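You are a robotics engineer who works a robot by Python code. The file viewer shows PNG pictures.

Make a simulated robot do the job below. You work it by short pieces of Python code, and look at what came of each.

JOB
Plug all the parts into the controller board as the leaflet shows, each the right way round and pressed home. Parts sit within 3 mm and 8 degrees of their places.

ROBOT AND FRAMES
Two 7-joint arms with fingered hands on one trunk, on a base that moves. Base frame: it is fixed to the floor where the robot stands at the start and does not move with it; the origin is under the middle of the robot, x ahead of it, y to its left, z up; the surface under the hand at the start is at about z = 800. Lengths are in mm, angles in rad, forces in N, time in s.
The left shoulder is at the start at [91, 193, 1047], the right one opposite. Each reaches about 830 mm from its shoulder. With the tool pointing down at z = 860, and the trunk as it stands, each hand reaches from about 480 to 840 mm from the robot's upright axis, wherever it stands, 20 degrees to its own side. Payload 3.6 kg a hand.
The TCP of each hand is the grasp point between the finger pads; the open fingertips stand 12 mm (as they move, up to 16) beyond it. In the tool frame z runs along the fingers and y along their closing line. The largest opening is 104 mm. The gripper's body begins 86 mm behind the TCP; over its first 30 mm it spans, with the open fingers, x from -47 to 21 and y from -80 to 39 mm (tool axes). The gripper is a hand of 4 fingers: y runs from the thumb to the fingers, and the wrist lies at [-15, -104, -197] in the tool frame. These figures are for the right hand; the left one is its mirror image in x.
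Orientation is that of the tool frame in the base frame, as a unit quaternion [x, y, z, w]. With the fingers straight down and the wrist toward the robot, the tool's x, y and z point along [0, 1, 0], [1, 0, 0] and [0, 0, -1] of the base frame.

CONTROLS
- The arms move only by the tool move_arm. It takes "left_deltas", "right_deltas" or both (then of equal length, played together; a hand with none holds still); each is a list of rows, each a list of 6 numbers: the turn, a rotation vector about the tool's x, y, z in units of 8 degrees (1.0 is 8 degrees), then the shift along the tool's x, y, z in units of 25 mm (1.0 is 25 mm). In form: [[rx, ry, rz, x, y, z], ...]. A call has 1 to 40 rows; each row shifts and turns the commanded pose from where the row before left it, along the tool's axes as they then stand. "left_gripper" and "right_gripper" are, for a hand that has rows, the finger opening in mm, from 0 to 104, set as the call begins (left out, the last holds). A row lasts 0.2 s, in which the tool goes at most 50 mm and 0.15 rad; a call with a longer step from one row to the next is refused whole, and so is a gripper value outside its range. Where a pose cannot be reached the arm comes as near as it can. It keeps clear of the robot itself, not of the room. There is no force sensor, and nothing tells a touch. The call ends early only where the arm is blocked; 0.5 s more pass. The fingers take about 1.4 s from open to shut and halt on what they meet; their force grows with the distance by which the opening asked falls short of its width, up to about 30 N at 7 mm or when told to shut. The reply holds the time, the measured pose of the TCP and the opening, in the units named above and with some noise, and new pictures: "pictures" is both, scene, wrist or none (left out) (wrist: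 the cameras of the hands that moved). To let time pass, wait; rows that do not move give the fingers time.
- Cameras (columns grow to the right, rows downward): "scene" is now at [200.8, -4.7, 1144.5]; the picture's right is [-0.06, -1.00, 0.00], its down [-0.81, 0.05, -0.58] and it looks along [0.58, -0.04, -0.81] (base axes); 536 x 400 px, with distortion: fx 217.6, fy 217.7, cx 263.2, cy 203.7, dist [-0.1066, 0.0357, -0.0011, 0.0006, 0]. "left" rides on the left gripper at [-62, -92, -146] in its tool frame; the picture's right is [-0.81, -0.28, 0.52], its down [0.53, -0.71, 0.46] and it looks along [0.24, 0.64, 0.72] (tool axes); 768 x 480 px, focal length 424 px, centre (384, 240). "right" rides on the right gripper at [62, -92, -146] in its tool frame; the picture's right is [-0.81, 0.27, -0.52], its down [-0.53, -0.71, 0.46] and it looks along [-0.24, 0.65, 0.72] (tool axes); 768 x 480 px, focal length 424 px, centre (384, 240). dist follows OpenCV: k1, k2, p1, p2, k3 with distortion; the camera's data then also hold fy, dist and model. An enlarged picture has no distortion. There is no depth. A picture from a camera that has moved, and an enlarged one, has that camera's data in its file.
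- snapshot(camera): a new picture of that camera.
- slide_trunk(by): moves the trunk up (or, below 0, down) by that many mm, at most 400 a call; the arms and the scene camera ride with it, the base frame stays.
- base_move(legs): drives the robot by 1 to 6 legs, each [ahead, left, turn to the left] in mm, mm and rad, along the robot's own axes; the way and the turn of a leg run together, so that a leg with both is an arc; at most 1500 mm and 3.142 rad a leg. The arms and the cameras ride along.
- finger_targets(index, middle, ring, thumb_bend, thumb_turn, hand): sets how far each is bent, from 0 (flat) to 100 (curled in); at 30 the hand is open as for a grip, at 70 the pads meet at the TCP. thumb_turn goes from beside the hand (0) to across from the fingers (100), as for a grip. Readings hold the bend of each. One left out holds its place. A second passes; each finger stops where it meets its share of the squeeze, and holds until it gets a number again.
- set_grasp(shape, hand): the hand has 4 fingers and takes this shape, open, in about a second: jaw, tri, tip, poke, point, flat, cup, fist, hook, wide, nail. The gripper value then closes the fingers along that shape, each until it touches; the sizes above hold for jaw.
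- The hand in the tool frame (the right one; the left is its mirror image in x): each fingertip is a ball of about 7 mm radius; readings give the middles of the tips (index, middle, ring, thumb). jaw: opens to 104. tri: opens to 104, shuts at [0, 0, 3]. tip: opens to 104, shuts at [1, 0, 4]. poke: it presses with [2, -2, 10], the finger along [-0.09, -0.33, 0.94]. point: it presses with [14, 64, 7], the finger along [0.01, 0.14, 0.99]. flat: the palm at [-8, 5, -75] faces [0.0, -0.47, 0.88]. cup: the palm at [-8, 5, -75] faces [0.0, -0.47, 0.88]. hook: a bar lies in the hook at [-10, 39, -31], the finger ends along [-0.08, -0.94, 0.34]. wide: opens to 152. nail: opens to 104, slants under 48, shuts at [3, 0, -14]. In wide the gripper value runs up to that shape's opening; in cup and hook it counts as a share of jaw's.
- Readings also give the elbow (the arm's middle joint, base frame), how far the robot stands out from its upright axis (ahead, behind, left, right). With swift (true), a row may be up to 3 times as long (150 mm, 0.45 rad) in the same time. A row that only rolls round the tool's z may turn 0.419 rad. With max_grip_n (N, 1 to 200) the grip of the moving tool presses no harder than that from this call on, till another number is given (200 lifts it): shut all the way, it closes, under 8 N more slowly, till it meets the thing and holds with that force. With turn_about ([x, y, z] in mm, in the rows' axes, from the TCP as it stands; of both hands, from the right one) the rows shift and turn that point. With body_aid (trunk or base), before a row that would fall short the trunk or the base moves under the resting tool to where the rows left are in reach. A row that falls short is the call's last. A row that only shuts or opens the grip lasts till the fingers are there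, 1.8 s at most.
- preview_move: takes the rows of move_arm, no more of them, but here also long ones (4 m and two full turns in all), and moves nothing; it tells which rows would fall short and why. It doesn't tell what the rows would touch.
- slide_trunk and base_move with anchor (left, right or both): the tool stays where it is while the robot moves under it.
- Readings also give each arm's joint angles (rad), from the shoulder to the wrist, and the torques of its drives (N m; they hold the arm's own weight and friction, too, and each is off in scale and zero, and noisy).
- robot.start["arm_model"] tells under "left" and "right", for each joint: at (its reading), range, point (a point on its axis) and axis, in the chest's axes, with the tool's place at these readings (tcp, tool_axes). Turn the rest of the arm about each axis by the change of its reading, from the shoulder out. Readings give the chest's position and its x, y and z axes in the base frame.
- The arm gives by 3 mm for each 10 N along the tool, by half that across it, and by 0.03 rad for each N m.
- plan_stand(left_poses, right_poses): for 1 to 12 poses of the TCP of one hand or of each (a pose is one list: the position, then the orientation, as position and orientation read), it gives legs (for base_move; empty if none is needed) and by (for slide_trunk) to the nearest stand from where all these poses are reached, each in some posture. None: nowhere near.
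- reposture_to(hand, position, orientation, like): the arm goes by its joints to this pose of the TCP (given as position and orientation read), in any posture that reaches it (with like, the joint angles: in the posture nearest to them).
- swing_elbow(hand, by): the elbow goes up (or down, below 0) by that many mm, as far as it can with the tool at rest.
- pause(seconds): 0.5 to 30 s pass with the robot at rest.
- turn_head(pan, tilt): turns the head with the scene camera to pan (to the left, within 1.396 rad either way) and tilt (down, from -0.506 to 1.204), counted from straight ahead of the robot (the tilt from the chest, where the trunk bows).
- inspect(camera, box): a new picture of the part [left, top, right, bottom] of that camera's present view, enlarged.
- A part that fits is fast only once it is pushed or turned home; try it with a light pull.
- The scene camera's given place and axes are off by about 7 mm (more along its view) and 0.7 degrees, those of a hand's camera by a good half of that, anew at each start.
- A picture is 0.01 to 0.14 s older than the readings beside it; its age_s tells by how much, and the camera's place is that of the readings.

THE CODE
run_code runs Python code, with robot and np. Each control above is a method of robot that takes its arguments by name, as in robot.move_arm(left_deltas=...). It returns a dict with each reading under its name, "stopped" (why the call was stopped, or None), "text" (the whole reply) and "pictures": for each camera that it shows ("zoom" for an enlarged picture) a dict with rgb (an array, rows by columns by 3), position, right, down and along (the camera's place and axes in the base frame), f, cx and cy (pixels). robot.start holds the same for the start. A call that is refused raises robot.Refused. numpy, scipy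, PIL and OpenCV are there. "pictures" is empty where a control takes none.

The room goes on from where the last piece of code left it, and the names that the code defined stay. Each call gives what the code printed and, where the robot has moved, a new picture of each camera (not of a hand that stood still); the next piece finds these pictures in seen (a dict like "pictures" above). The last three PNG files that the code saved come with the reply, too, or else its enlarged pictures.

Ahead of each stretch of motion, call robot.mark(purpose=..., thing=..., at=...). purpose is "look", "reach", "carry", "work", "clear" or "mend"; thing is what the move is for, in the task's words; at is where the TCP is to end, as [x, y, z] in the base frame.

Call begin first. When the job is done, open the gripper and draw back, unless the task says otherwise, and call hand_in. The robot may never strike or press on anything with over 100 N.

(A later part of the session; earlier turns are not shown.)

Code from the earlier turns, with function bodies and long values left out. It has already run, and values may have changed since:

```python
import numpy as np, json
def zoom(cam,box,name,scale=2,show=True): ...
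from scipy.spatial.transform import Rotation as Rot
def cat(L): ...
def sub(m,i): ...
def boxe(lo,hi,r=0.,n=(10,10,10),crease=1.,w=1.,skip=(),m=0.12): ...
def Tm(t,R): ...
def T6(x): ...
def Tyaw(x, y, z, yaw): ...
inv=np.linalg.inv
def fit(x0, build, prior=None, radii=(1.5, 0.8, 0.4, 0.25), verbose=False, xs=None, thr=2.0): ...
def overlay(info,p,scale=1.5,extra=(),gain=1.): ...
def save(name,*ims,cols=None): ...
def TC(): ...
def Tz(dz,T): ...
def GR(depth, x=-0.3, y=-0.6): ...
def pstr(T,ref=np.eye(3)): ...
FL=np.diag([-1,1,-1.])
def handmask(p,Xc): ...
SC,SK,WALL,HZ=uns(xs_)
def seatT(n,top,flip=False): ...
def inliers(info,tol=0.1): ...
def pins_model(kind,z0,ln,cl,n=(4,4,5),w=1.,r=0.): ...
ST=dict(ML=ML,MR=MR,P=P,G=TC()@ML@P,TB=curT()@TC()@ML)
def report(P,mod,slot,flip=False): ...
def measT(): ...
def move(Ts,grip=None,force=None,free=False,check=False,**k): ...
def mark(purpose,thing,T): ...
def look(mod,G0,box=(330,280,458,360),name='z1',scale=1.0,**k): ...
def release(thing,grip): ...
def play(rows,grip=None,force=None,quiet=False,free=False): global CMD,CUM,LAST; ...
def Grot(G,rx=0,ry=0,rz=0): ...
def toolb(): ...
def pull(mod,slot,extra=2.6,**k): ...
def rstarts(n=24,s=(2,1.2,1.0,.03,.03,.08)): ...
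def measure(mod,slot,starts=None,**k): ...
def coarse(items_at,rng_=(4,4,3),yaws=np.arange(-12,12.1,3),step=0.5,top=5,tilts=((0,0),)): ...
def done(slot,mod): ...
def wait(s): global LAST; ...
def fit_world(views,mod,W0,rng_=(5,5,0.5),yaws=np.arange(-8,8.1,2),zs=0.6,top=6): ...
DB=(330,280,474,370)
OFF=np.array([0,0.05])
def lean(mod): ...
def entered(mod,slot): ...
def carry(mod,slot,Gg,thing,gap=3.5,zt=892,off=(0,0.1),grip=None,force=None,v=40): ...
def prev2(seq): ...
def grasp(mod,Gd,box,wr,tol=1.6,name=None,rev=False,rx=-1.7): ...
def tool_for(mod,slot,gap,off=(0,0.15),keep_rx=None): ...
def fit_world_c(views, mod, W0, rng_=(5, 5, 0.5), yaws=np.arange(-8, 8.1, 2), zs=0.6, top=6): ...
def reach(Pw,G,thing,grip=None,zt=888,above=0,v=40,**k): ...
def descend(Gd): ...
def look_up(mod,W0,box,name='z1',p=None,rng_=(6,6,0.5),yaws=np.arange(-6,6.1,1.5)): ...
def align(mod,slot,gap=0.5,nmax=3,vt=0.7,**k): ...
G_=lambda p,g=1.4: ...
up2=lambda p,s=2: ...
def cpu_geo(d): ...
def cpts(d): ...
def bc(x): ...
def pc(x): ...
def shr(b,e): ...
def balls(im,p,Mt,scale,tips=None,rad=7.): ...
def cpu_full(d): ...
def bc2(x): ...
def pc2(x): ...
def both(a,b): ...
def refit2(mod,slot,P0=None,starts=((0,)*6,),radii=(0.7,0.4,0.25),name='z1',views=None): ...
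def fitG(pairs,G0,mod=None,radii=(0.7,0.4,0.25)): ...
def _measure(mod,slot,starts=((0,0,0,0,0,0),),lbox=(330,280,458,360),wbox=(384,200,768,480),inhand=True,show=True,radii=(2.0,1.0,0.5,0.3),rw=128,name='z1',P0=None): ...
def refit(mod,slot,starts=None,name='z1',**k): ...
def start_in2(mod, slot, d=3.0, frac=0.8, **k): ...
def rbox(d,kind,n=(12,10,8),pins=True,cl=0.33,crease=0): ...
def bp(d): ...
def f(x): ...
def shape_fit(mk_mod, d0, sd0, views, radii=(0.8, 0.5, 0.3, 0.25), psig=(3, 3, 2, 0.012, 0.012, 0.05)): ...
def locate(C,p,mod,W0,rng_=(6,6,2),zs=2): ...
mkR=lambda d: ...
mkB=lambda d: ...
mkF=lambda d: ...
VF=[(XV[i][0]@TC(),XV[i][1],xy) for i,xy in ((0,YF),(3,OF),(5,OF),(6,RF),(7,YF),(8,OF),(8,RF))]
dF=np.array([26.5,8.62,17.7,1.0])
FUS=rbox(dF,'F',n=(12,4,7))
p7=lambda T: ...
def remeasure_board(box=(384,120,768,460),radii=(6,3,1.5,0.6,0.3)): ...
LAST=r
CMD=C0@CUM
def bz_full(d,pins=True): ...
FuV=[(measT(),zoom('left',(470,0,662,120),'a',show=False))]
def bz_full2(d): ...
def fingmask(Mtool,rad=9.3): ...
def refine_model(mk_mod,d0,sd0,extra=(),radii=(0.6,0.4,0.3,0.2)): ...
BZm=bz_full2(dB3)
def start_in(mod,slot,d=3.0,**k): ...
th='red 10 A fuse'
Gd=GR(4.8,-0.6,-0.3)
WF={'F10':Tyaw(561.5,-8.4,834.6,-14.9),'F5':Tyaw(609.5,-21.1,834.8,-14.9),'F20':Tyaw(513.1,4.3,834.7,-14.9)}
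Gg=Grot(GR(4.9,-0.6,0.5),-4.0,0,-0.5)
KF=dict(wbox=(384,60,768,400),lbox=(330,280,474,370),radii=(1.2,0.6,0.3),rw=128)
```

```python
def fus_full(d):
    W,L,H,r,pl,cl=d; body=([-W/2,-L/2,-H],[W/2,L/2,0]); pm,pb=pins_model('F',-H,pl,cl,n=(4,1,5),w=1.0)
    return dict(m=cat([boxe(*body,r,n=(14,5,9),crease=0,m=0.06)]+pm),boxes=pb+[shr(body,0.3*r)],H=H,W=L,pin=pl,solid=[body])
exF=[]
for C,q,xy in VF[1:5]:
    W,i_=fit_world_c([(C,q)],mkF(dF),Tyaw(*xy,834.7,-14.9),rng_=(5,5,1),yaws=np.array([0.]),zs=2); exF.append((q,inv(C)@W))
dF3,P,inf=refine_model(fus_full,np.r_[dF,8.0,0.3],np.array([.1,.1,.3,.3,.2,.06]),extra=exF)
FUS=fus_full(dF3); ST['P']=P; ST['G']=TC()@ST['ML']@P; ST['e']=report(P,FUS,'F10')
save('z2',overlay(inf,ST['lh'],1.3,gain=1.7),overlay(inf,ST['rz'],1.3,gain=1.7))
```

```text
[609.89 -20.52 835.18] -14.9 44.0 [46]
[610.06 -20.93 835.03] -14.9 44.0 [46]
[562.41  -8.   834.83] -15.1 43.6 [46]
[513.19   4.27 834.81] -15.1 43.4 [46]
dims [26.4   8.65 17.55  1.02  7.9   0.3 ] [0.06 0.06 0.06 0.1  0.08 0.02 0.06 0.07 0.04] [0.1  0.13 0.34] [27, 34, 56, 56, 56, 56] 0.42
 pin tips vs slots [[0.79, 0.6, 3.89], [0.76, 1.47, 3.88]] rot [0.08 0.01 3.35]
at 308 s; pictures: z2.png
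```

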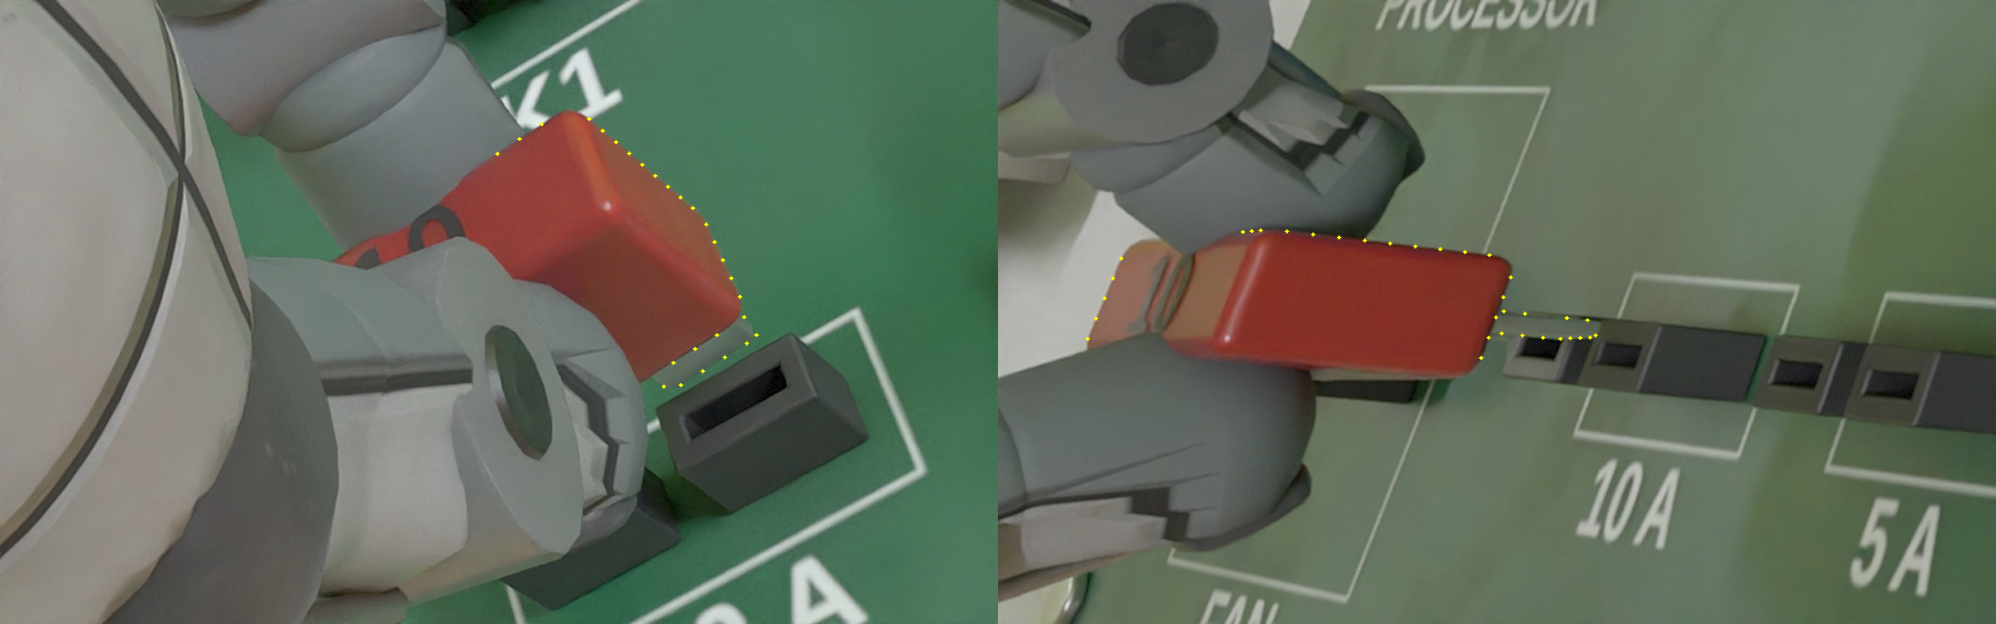

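```python
ok=align(FUS,'F10',gap=0.7,vt=0.55,nmax=2,**KF); print(ok)
```

```text
t 309.3 rows 3 stop None pos [ 368.7 -182.6  859.6] act-cmd [ 0.5 -0.6  0.1] [-0.01  0.04  0.1 ] w 4.1 tips [-1.6, 8.9, 4.0] [-2.1, -8.9, 3.4] tq [14.3, 0.89, 6.09]
 L [323, 37] 0.57 R [186] 0.83 part [27, 43] 0.72 inl [62.6, 61.3, 53.8] | in tool [-1.52  0.49 -1.29] rot [-5.31 -0.01  2.34] | tool [  88.45 -153.38   32.95] rot [-3.83 -0.15  2.68]
 pin tips vs slots [[0.34, 0.14, 0.75], [0.34, 0.05, 0.78]] rot [-1.48 -0.11 -0.35]
True
at 309 s; pictures: scene, left, z1.png
```

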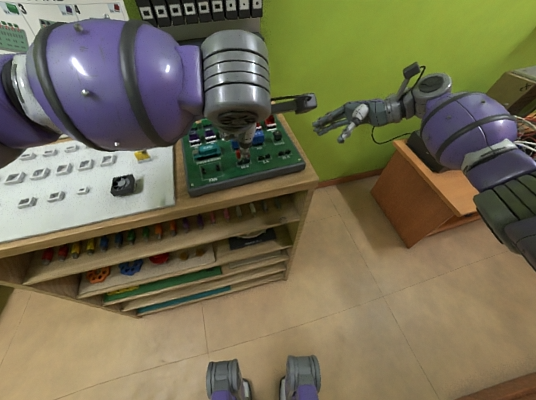

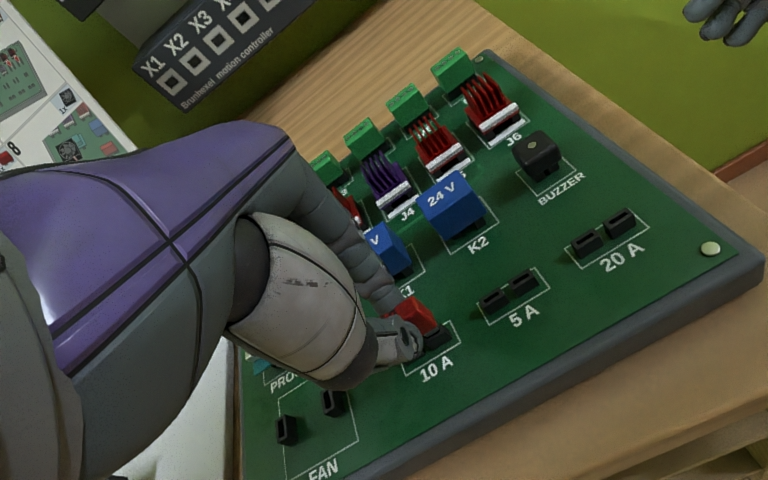

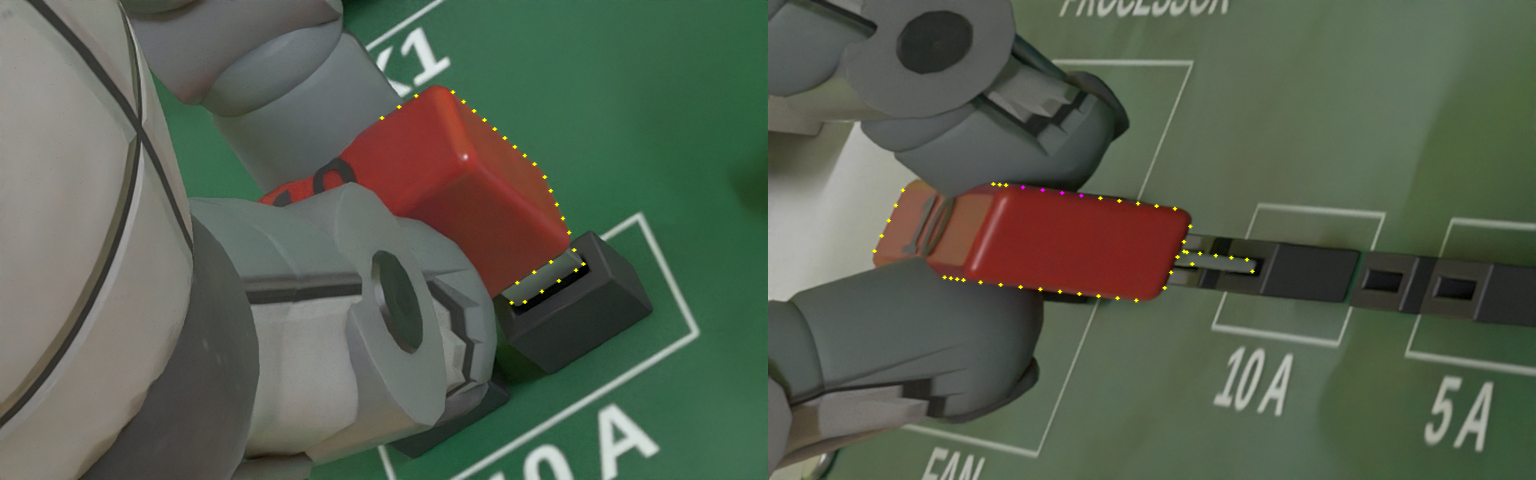

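```python
def lean_v(mod): return -Rot.from_matrix(ST['P'][:3,:3]).as_rotvec()[0]*(mod['H']+mod['pin']-5)
def press(mod,slot,to=-21,n=7,force=30,**k):
    c=np.array([-lean(mod),0.5*(OFF[1]-ST['e'][:,1].mean())-0.8*lean_v(mod)]).clip(-1.2,1.2); dz=to-ST['cz']; ST['cz']=to
    Rb=toolb()[:3,:3]; rows=[np.r_[0,0,0,Rb.T@np.r_[c*(0.5 if i<2 else 0),dz/n]/25].tolist() for i in range(n)]
    play(rows,grip=0,force=force); Pg=seatT(slot,HZ+mod['H']+0.1)
    e=measure(mod,slot,P0=Pg,starts=[(0,0,z,0,a,0) for z in (0,1.2,2.5,4) for a in (0,0.04,-0.04)],**k); print(' deflection',round(toolb()[2,3]-ST['z0']-ST['cz'],1)); return e
mark('work',th+' into 10 A',Tz(-9,CMD)); e=start_in(FUS,'F10',**KF); print(entered(FUS,'F10'),lean(FUS),lean_v(FUS))
```

```text
t 310.2 rows 3 stop None pos [ 368.2 -181.6  857. ] act-cmd [0.4 0.2 1.3] [-0.01  0.06  0.12] w 4.1 tips [-1.6, 8.9, 4.0] [-2.0, -7.6, 2.6] tq [12.71, -0.19, 4.99]
 L [320, 35] 0.57 R [178] 0.9 part [20, 38] 0.9 inl [48.6, 48.5, 48.4] | in tool [-1.51  0.55 -1.63] rot [-4.86  0.04  2.46] | tool [  88.2  -153.7    30.66] rot [-3.92 -0.16  2.78]
 pin tips vs slots [[0.07, 0.09, -1.2], [0.07, 0.01, -1.18]] rot [-0.94 -0.08 -0.32]
True -0.03002537059270904 0.33684054626174437
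at 310 s; pictures: scene, z1.png
```

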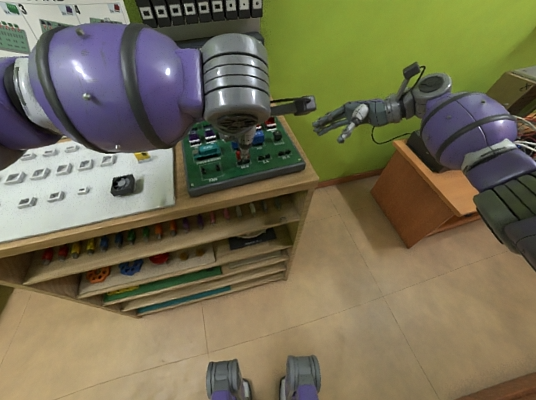

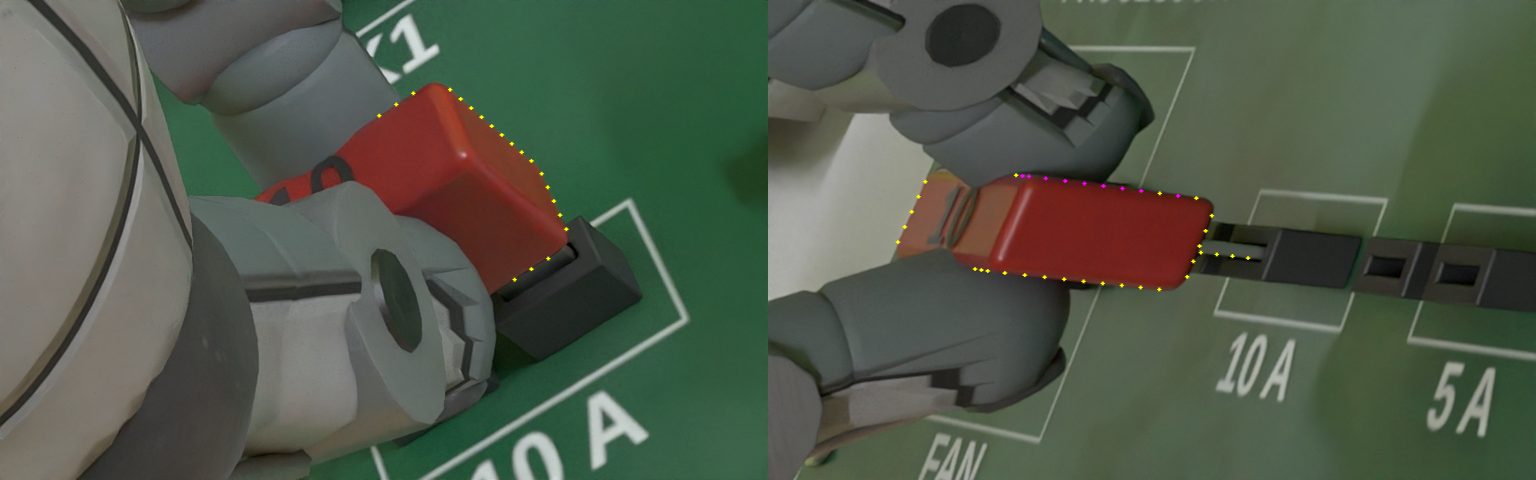

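```python
e=press(FUS,'F10',to=-21,**KF)
if e[:,2].max()<-7.4: e=pull(FUS,'F10',**KF)
```

```text
t 311.9 rows 7 stop None pos [ 367.7 -182.4  849.3] act-cmd [ 0.2 -0.7 11.6] [-0.41 -0.57  0.13] w 3.5 tips [-1.0, 8.7, 4.8] [-0.8, -7.0, 2.4] tq [3.46, 1.07, -1.69]
 L [306, 30] 0.5 R [163] 0.86 part [20, 33] 0.79 inl [46.5, 45.7, 44.4] | in tool [-0.89  1.3  -3.11] rot [-6.05  0.79  2.59] | tool [  88.75 -154.15   22.7 ] rot [-4.51 -0.54  2.75]
 pin tips vs slots [[-0.16, 0.01, -7.56], [-0.16, -0.04, -7.63]] rot [-1.53  0.29 -0.15]
 deflection 11.5
t 312.8 rows 3 stop None pos [ 368.2 -182.3  851.4] act-cmd [ 0.5 -0.5 -0.4] [0.06 0.06 0.03] w 3.3 tips [-1.0, 8.7, 4.8] [-0.7, -7.2, 1.9] tq [16.15, 1.07, 7.04]
 L [309, 26] 0.54 R [164] 0.81 part [21, 33] 0.76 inl [47.9, 47.6, 47.6] | in tool [-1.17  0.98 -1.69] rot [-4.82 -0.17  2.85] | tool [  88.3  -154.18   24.23] rot [-3.84 -0.07  2.83]
 pin tips vs slots [[-0.09, -0.0, -7.56], [-0.09, -0.0, -7.51]] rot [-0.98 -0.22  0.01]
 pull: deflection -1.1 part rose 0.06
at 313 s; pictures: scene, left, z1.png
```

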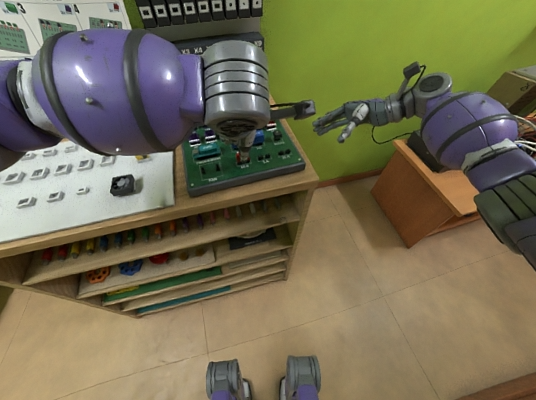

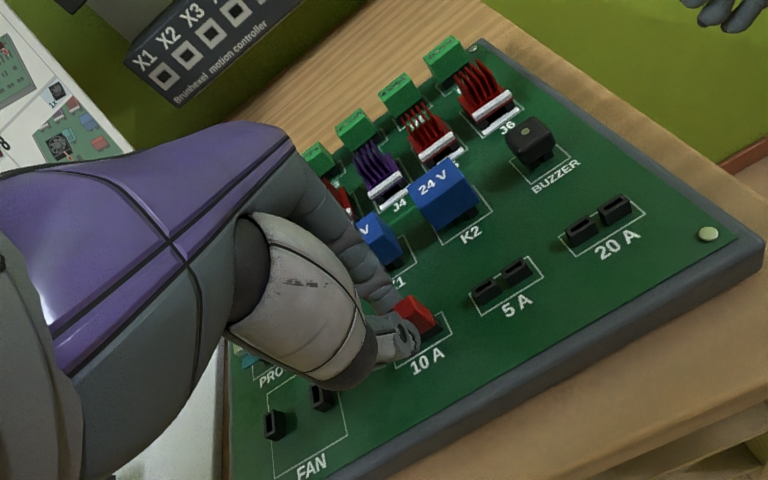

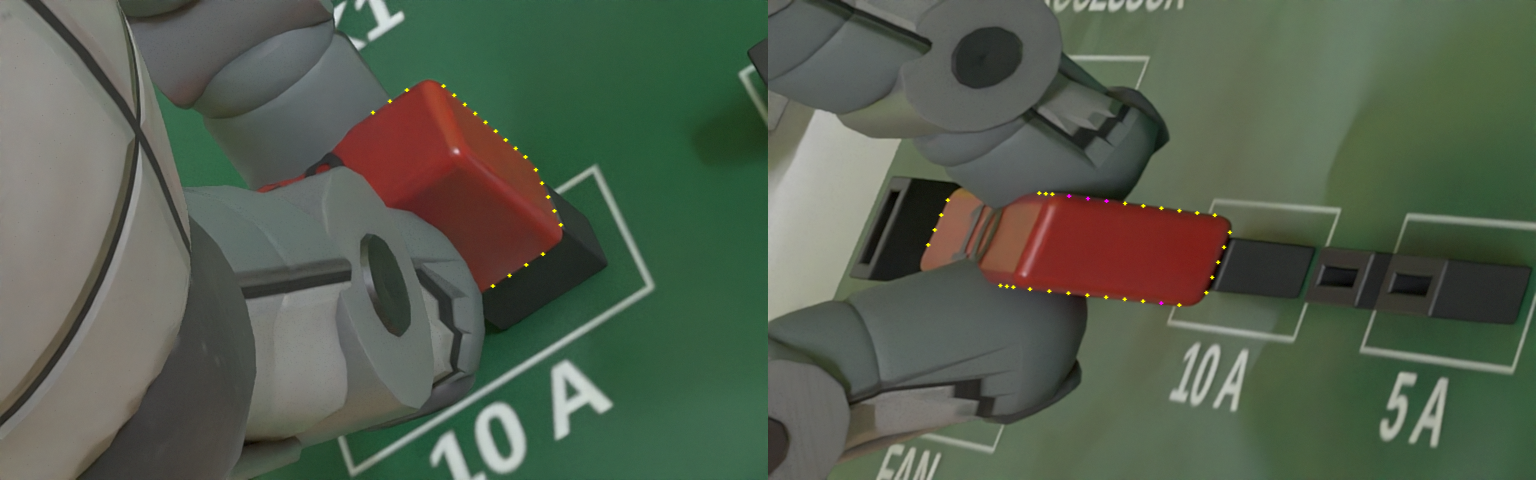

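```python
done('F10',FUS); release(th,23); th='orange 5 A fuse'
FUSb=fus_full(dF3); FUSb['m']=sub(FUSb['m'],FUSb['m']['X'][:,2]>-FUS['H']-0.01)
def look2(mod,W0,box=DB,name='z1',zs=0.6):
    p=zoom('left',box,'a',show=False); Ci=inv(TC()); G0=inv(measT())@W0; mL=both(handmask,fingmask(Ci))
    b=lambda x:[dict(p=p,m=mod['m'],boxes=mod['boxes'],M=Ci@G0@T6(x),mask=mL)]; R=[]
    for st in coarse(b,(5,5,0.5),np.array([-1.5,0,1.5]),top=8):
        x,sd,info=fit(st,b,lambda x:x/np.array([4,4,zs,.006,.006,.05]),radii=(0.8,0.4,0.25),xs=np.array([1,1,1,.05,.05,.05])); R.append((inliers(info),x,info))
    sc,x,inf=max(R,key=lambda a:a[0]); G=G0@T6(x); ST['G']=G; ST['lp']=p
    print(' part in tool',pstr(G,FL),'n',inf['n'],round(inf['rms'],2),'inl',round(sc,1),'world',pstr(measT()@G)); save(name,overlay(inf,p,1,gain=1.4)); return G
WF['F5']=Tyaw(608.9,-21.2,835.0,-14.9)
reach(WF['F5'],Gd,th,zt=890)
G=look2(FUSb,WF['F5'])
```

```text
t 317.6 rows 14 stop None pos [609.3 -20.9 833.6] act-cmd [-0.  -0.2 -0.4] [ 0.04 -0.32 -0.3 ] w 24.2 tips [0.1, 19.2, 4.2] [-0.6, -20.0, 2.9] tq [15.7, 0.36, 6.87]
 part in tool [-0.49 -0.41 -2.13] rot [-0.59 -0.05  0.21] n [36] 0.43 inl 35.2 world [608.79 -21.25 835.73] rot [  -0.14    0.32 -104.99]
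at 318 s; pictures: scene, left, z1.png
```

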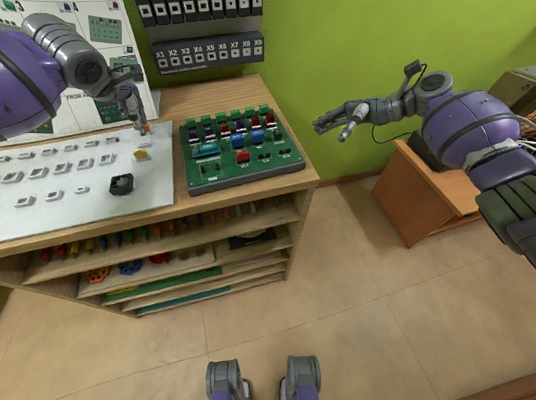

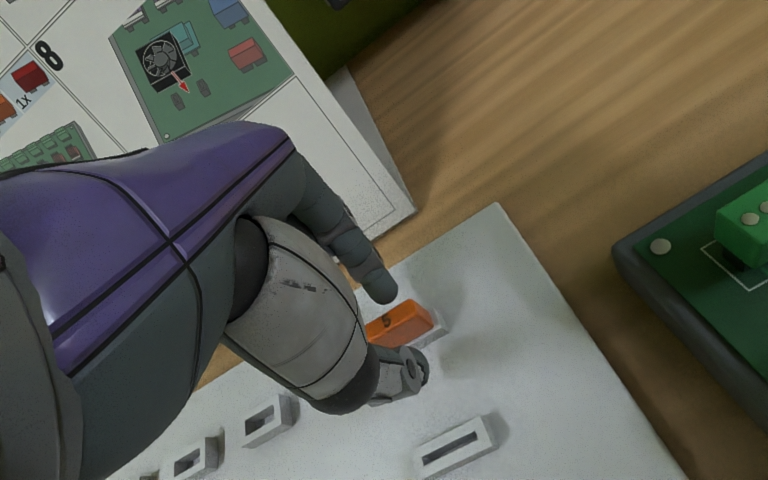

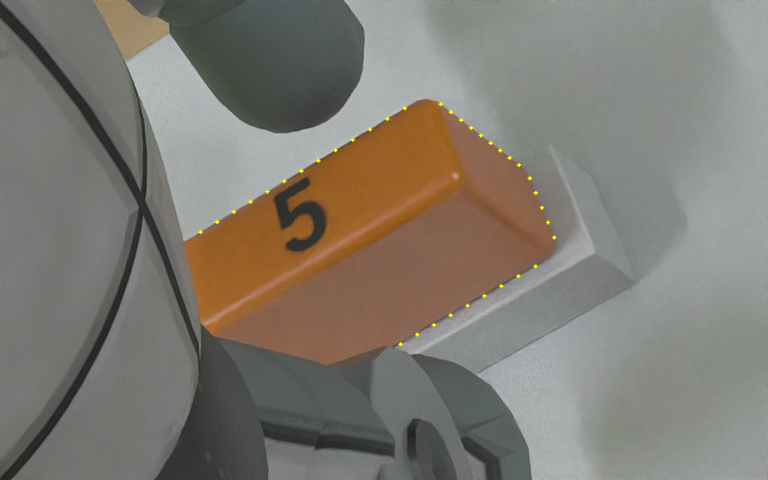

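```python
Gg=grasp(FUSb,Gd,DB,(4.5,10),tol=1.6,name='z2'); Gn=ST['G']
rx_=np.degrees(Rot.from_matrix(FL.T@Gn[:3,:3]).as_rotvec()[0])
Gg=Grot(Tm([Gn[0,3]-0.7,Gn[1,3]+0.5,Gn[2,3]+0.2],FL),np.clip(rx_-1.5,-5,0),0,0.8); print(pstr(Gg,FL))
carry(FUS,'F5',Gg,th,gap=3.0,grip=0,force=20,zt=894,off=(0,-0.3))
KF['wbox']=(330,100,768,420)
e=_measure(FUS,'F5','grid',**KF)
```

```text
t 318.9 rows 1 stop None pos [609.5 -20.8 833.6] act-cmd [ 0.1  0.1 -0.4] [ 0.02 -0.26 -0.26] w 5.9 tips [-1.3, 9.0, 4.0] [0.1, -10.3, 3.4] tq [15.47, 0.66, 6.86]
 part in tool [-0.35  0.06 -1.39] rot [-1.17 -0.18 -1.42] n [33] 0.5 inl 30.6 world [609.42 -21.1  834.98] rot [  -0.69    0.75 -106.62]
[-1.05  0.56 -1.19] rot [-2.67  0.    0.8 ]
t 322.2 rows 14 stop None pos [ 358.7 -224.2  861.5] act-cmd [ 0.4  2.5 -0.2] [-0.09  0.27 -0.09] w 5.4 tips [-1.8, 9.1, 4.9] [0.4, -9.7, 2.3] tq [15.85, -0.5, 6.82]
 L [219, 48] 0.5 R [157] 0.82 part [35, 52] 0.71 inl [74.4, 74.3, 73.8] | in tool [-0.8   0.36 -2.28] rot [-2.88 -0.19 -6.35] | tool [ 131.67 -154.36   34.97] rot [-2.6  -0.26  0.99]
 pin tips vs slots [[-2.75, 0.53, 3.71], [-2.87, -1.37, 3.79]] rot [-0.27 -0.29 -7.35]
at 322 s; pictures: scene, left, z2.png, z1.png
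```

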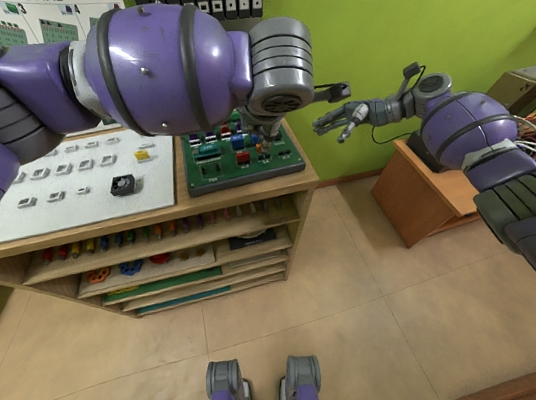

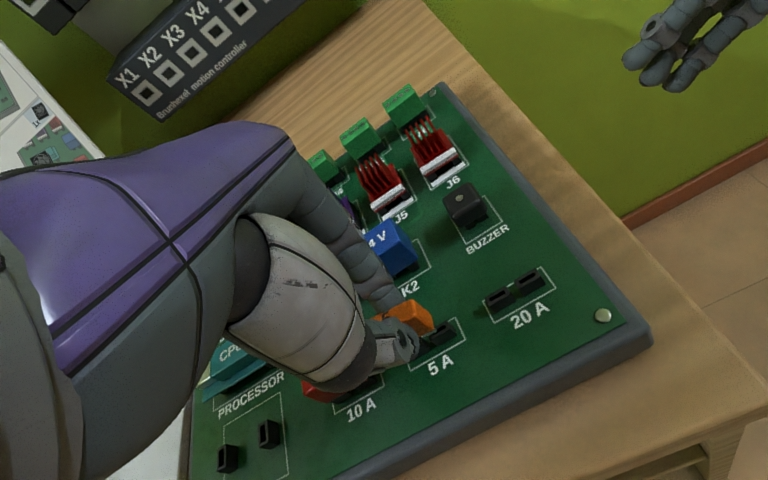

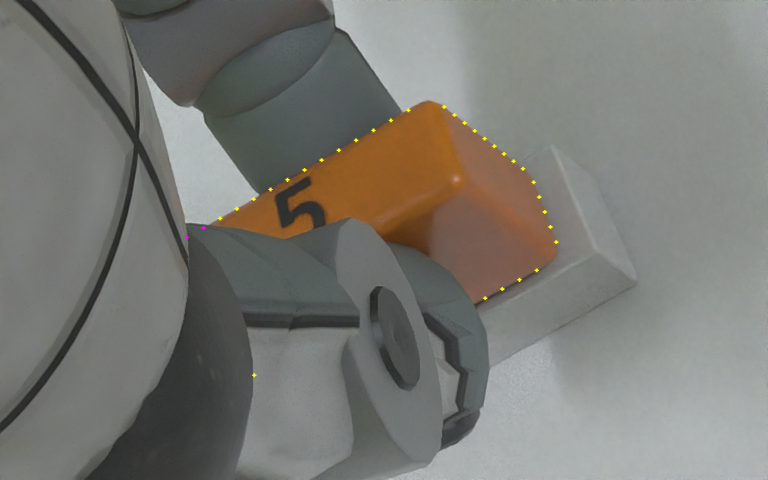

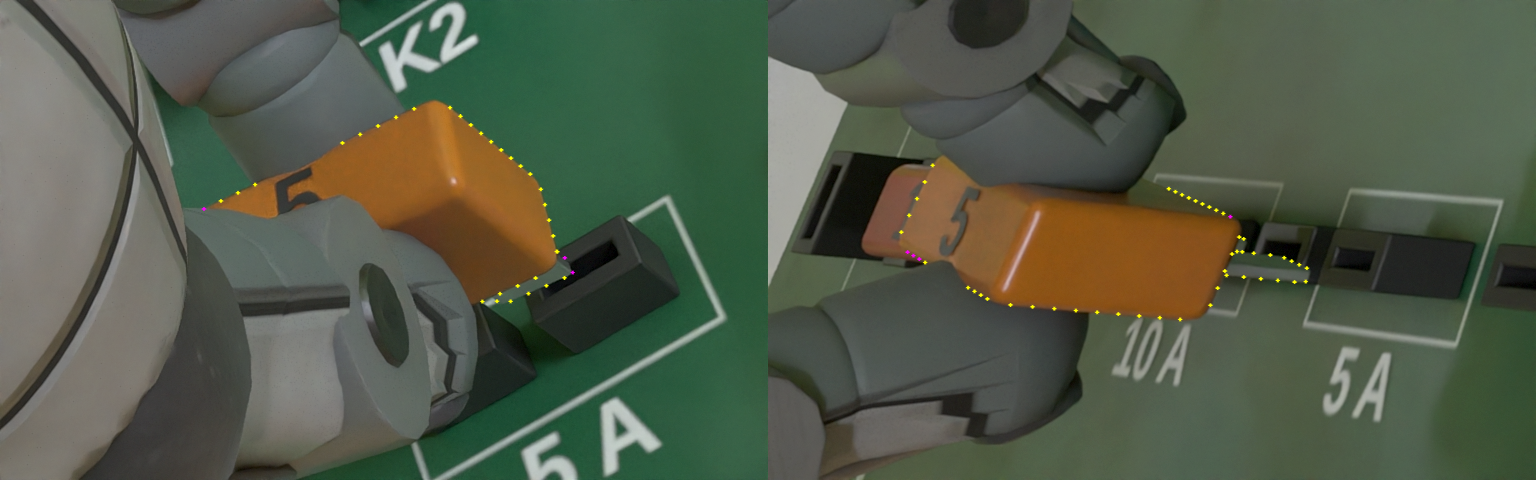

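```python
ok=align(FUS,'F5',gap=0.6,vt=0.55,nmax=2,**KF); print(ok)
```

```text
t 323.3 rows 3 stop None pos [ 358.2 -228.   859.5] act-cmd [0.3 0.7 0.4] [-0.11  0.09 -0.3 ] w 5.5 tips [-1.3, 8.9, 3.5] [-4.7, -8.1, 2.3] tq [15.3, -0.39, 6.38]
 L [203, 32] 0.44 R [140] 0.81 part [14, 23] 1.2 inl [23.0, 17.9, 13.2] | in tool [-2.58 -2.03 -2.2 ] rot [-1.09 -1.17 -0.39] | tool [ 135.2  -153.62   32.25] rot [-2.94  0.18 -6.25]
 pin tips vs slots [[3.05, -1.52, 0.7], [2.97, -0.02, 0.99]] rot [ 1.9  -1.04  5.83]
 part [25, 54] 0.84 inl [62.7, 62.1, 40.7, 28.4] | in tool [-2.72  0.14 -2.3 ] rot [-2.76 -1.28 15.73]
 pin tips vs slots [[3.74, -2.01, 0.83], [2.65, 3.55, 1.26]] rot [ 0.25 -1.66 21.94]
part moved in the pinch
False
at 323 s; pictures: scene, left, z1.png
```

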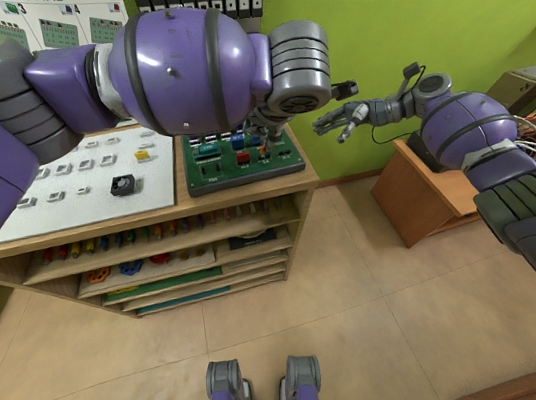

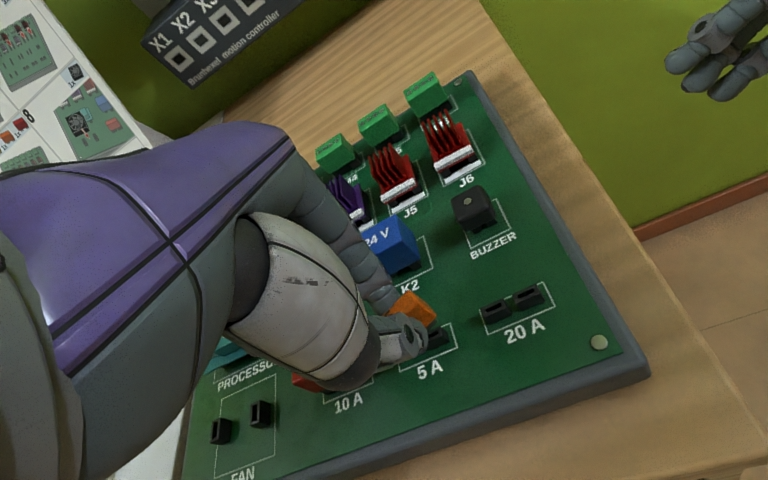

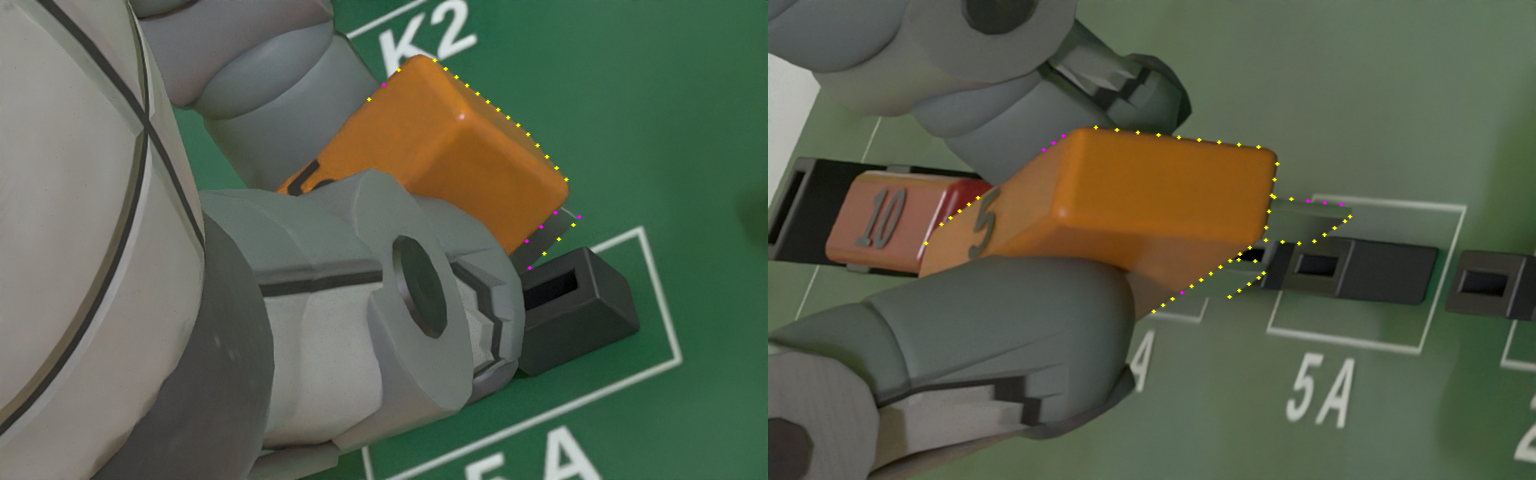

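```python
print(LAST['left_bend'],LAST['left_fingertips'],LAST['left_gripper_width'])
e=_measure(FUS,'F5',rstarts(4,(.5,.5,.5,.02,.02,.04)),**KF)
r=robot.preview_move(left_deltas=[[0]*6]); print(r['text'][:600])
```

```text
[68.0, 100.0, 100.0, 69.0, 100.0] [[-1.3, 8.9, 3.5], [9.0, -2.9, -57.7], [25.0, -3.5, -64.7], [-4.7, -8.1, 2.3]] 5.5
 L [203, 32] 0.45 R [139] 0.77 part [26, 54] 0.81 inl [65.2, 65.2, 65.2] | in tool [-2.71  0.17 -2.29] rot [-2.86 -1.25 15.63] | tool [ 135.19 -153.62   32.23] rot [-2.94  0.16 -6.24]
 pin tips vs slots [[3.71, -2.0, 0.81], [2.64, 3.53, 1.23]] rot [ 0.16 -1.64 21.83]
every row is in reach
left fingertips at the last pose, as now bent (base frame): [[368.0, -231.0, 855.0], [354.0, -219.0, 917.0], [354.0, -203.0, 924.0], [350.0, -233.0, 857.0]]
at 323 s; pictures: scene, z1.png
```

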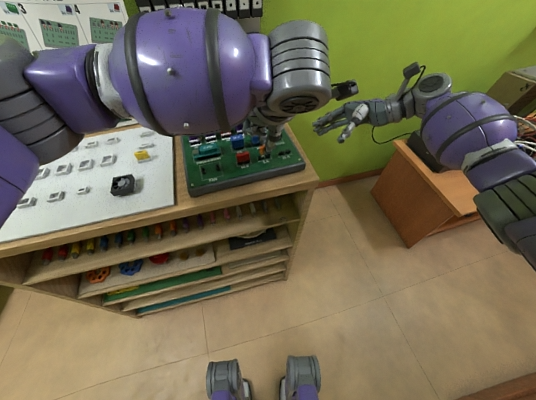

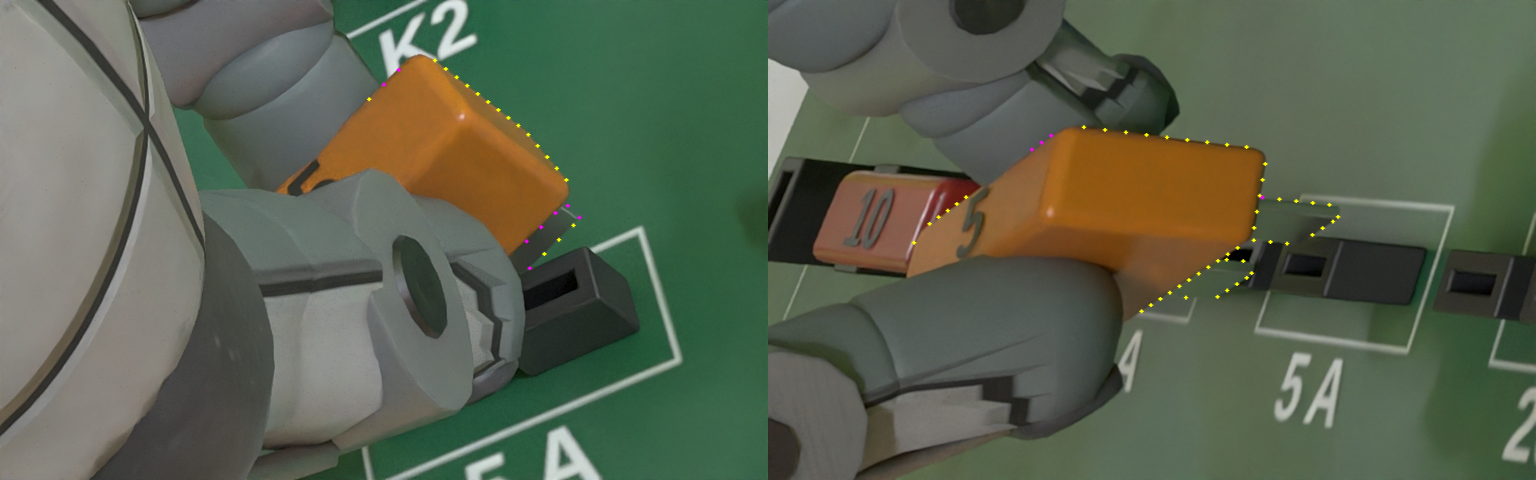

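```python
Tt=tool_for(FUS,'F5',1.2,OFF); mark('carry',th,Tt)
move([Tt],v=3,w=0.12,ramp=1,nmin=3); e=measure(FUS,'F5',**KF)
```

```text
t 324.8 rows 5 stop None pos [ 358.6 -226.4  860.2] act-cmd [-0.3  0.   0.8] [-0.17  0.12 -0.08] w 5.5 tips [-1.3, 8.9, 3.5] [-2.8, -7.1, 1.6] tq [14.67, 0.45, 7.0]
 L [209, 48] 0.62 R [153] 0.77 part [29, 46] 0.68 inl [64.4, 26.4, 25.0] | in tool [-2.1   0.69 -2.41] rot [-4.05 -1.44 10.35] | tool [ 133.72 -152.79   32.95] rot [-2.8   1.25 15.47]
 pin tips vs slots [[0.52, 1.1, 1.82], [0.46, -0.22, 1.8]] rot [-1.32  0.11 -5.1 ]
at 325 s; pictures: scene, left, z1.png
```

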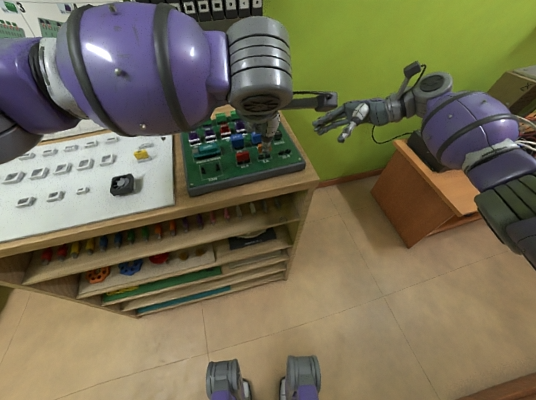

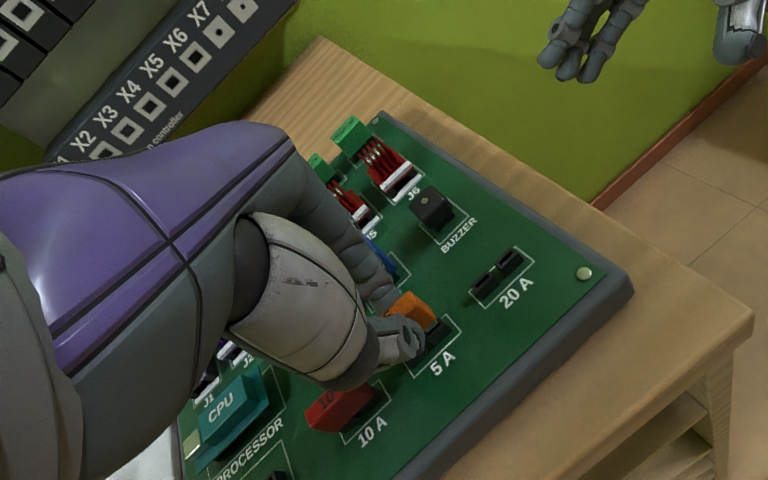

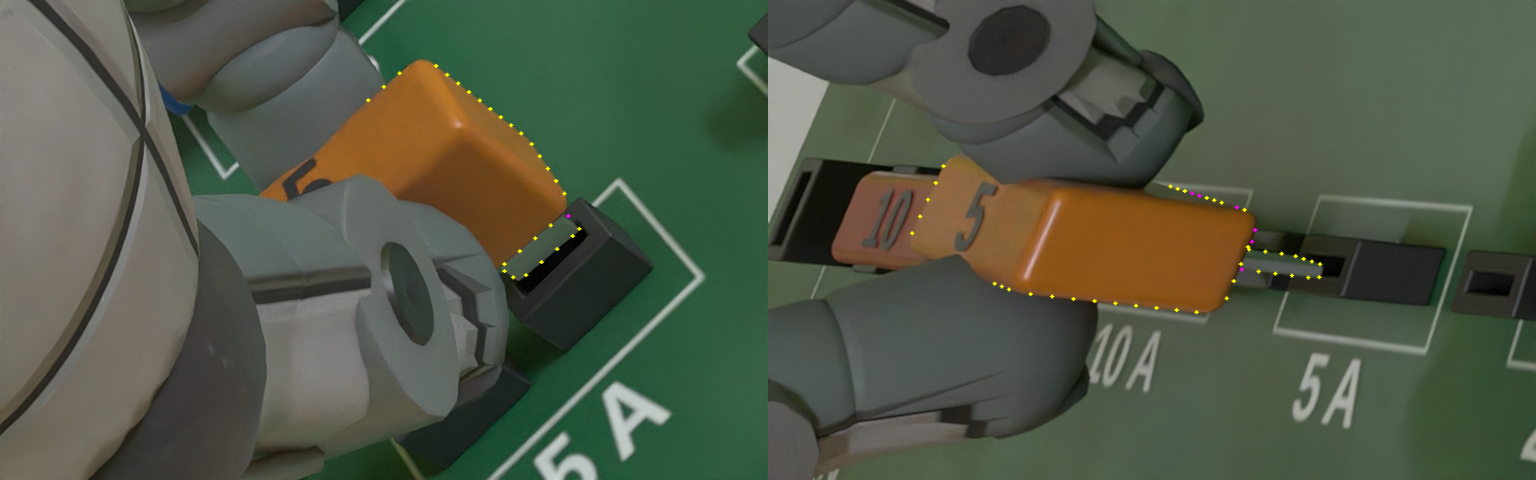

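```python
wait(1.0); e=_measure(FUS,'F5','grid',**KF)
```

```text
t 325.8 w 4.1 [68.0, 100.0, 100.0, 69.0, 100.0] [-1.3, 8.9, 3.5] [1.6, -8.1, 2.2]
 L [212, 46] 0.59 R [146] 0.79 part [33, 50] 0.65 inl [68.5, 68.3, 68.3] | in tool [-0.03  0.5  -2.21] rot [-4.52  0.17 -6.38] | tool [ 133.49 -152.72   32.85] rot [-2.77  1.16 15.39]
 pin tips vs slots [[-2.24, 3.64, 1.82], [-3.3, -1.87, 1.37]] rot [ -1.76   2.1  -21.69]
at 326 s; pictures: scene, z1.png
```

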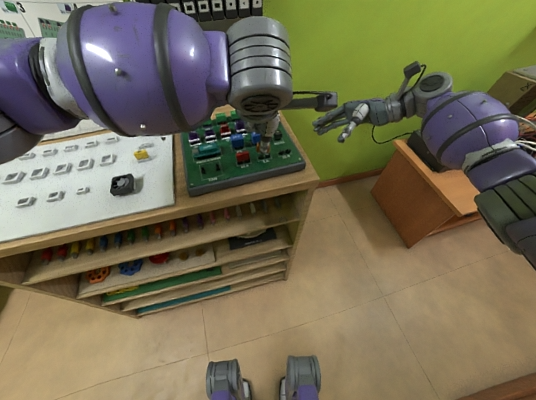

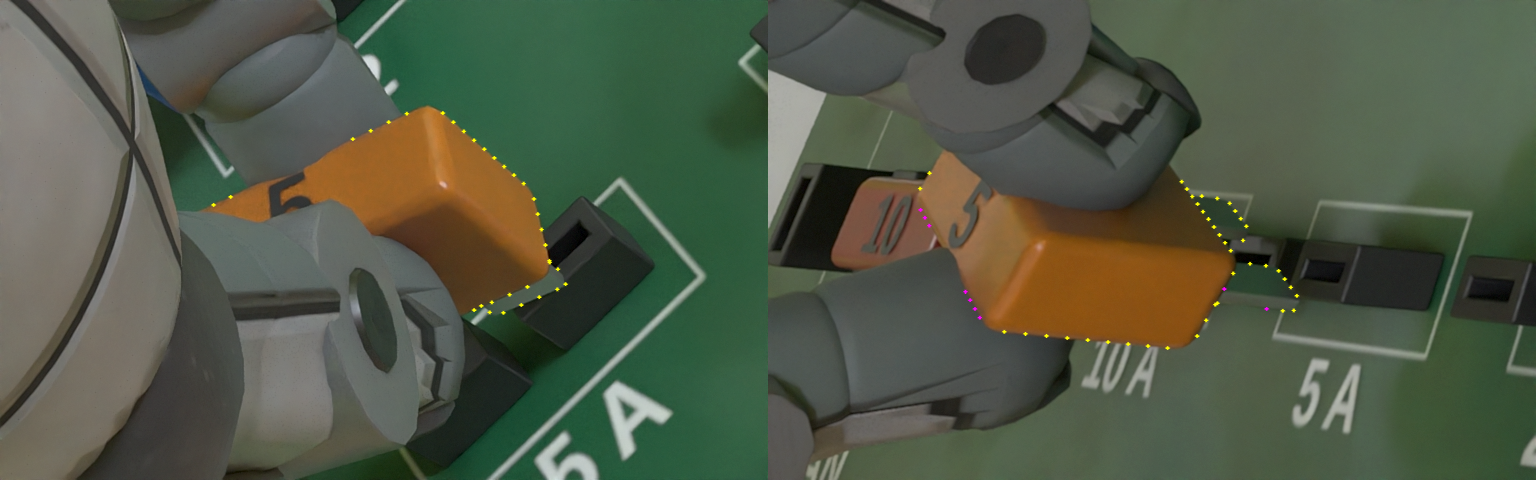

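```python
Gm=Grot(Tm([-0.9,0.7,-2.3],FL),-4.3,-0.3,0.0)
Pt=seatT('F5',HZ+FUS['H']+FUS['pin']+1.3); Tt=CMD@inv(toolb())@Pt@inv(Gm); mark('mend',th,Tt)
move([Tt],v=3,w=0.12,ramp=1,nmin=3,grip=0,force=30); e=_measure(FUS,'F5','grid',**KF)
for i in range(3):
    wait(0.6); G=look(FUSb,ST['G'],box=DB,name=None,yaws=np.arange(-24,24.1,3),rng_=(3,2,1))
```

```text
t 326.9 rows 4 stop None pos [ 358.  -227.6  859.1] act-cmd [ 0.9 -0.6  0.1] [-0.23  0.04 -0.12] w 3.6 tips [-1.3, 8.9, 3.5] [0.9, -8.2, 1.9] tq [14.81, -0.25, 6.6]
 L [213, 43] 0.52 R [147] 0.75 part [32, 46] 0.64 inl [66.9, 66.8, 66.3] | in tool [-0.26  0.9  -2.41] rot [-5.21 -0.21 -7.37] | tool [ 134.54 -153.86   32.13] rot [-4.42  0.4   0.22]
 pin tips vs slots [[-0.76, 1.32, 1.14], [-0.9, -0.64, 1.03]] rot [-0.82  0.49 -7.58]
t 327.5 w 4.0 [68.0, 100.0, 100.0, 68.0, 100.0] [-1.3, 8.9, 3.5] [0.9, -8.2, 1.9]
 part in tool [-0.04  1.18 -1.88] rot [-4.72  0.18 -7.49] n [32] 0.64 inl 27.2 world [ 359.09 -227.74  861.06] rot [   0.52    0.99 -110.16]
t 328.1 w 2.9 [68.0, 100.0, 100.0, 69.0, 100.0] [-1.3, 8.9, 3.5] [0.9, -8.2, 1.9]
 part in tool [-0.29  1.09 -1.93] rot [-4.61  0.25 -6.68] n [29] 0.58 inl 25.2 world [ 358.85 -228.01  861.11] rot [   0.64    0.91 -109.35]
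t 328.7 w 2.9 [68.0, 100.0, 100.0, 69.0, 100.0] [-1.3, 8.9, 3.5] [-0.3, -8.2, 2.4]
 part in tool [-0.46  1.01 -1.93] rot [-4.64  0.11 -5.84] n [28] 0.63 inl 25.1 world [ 358.73 -228.11  861.05] rot [   0.46    0.8  -108.51]
at 329 s; pictures: scene, left, z1.png
```

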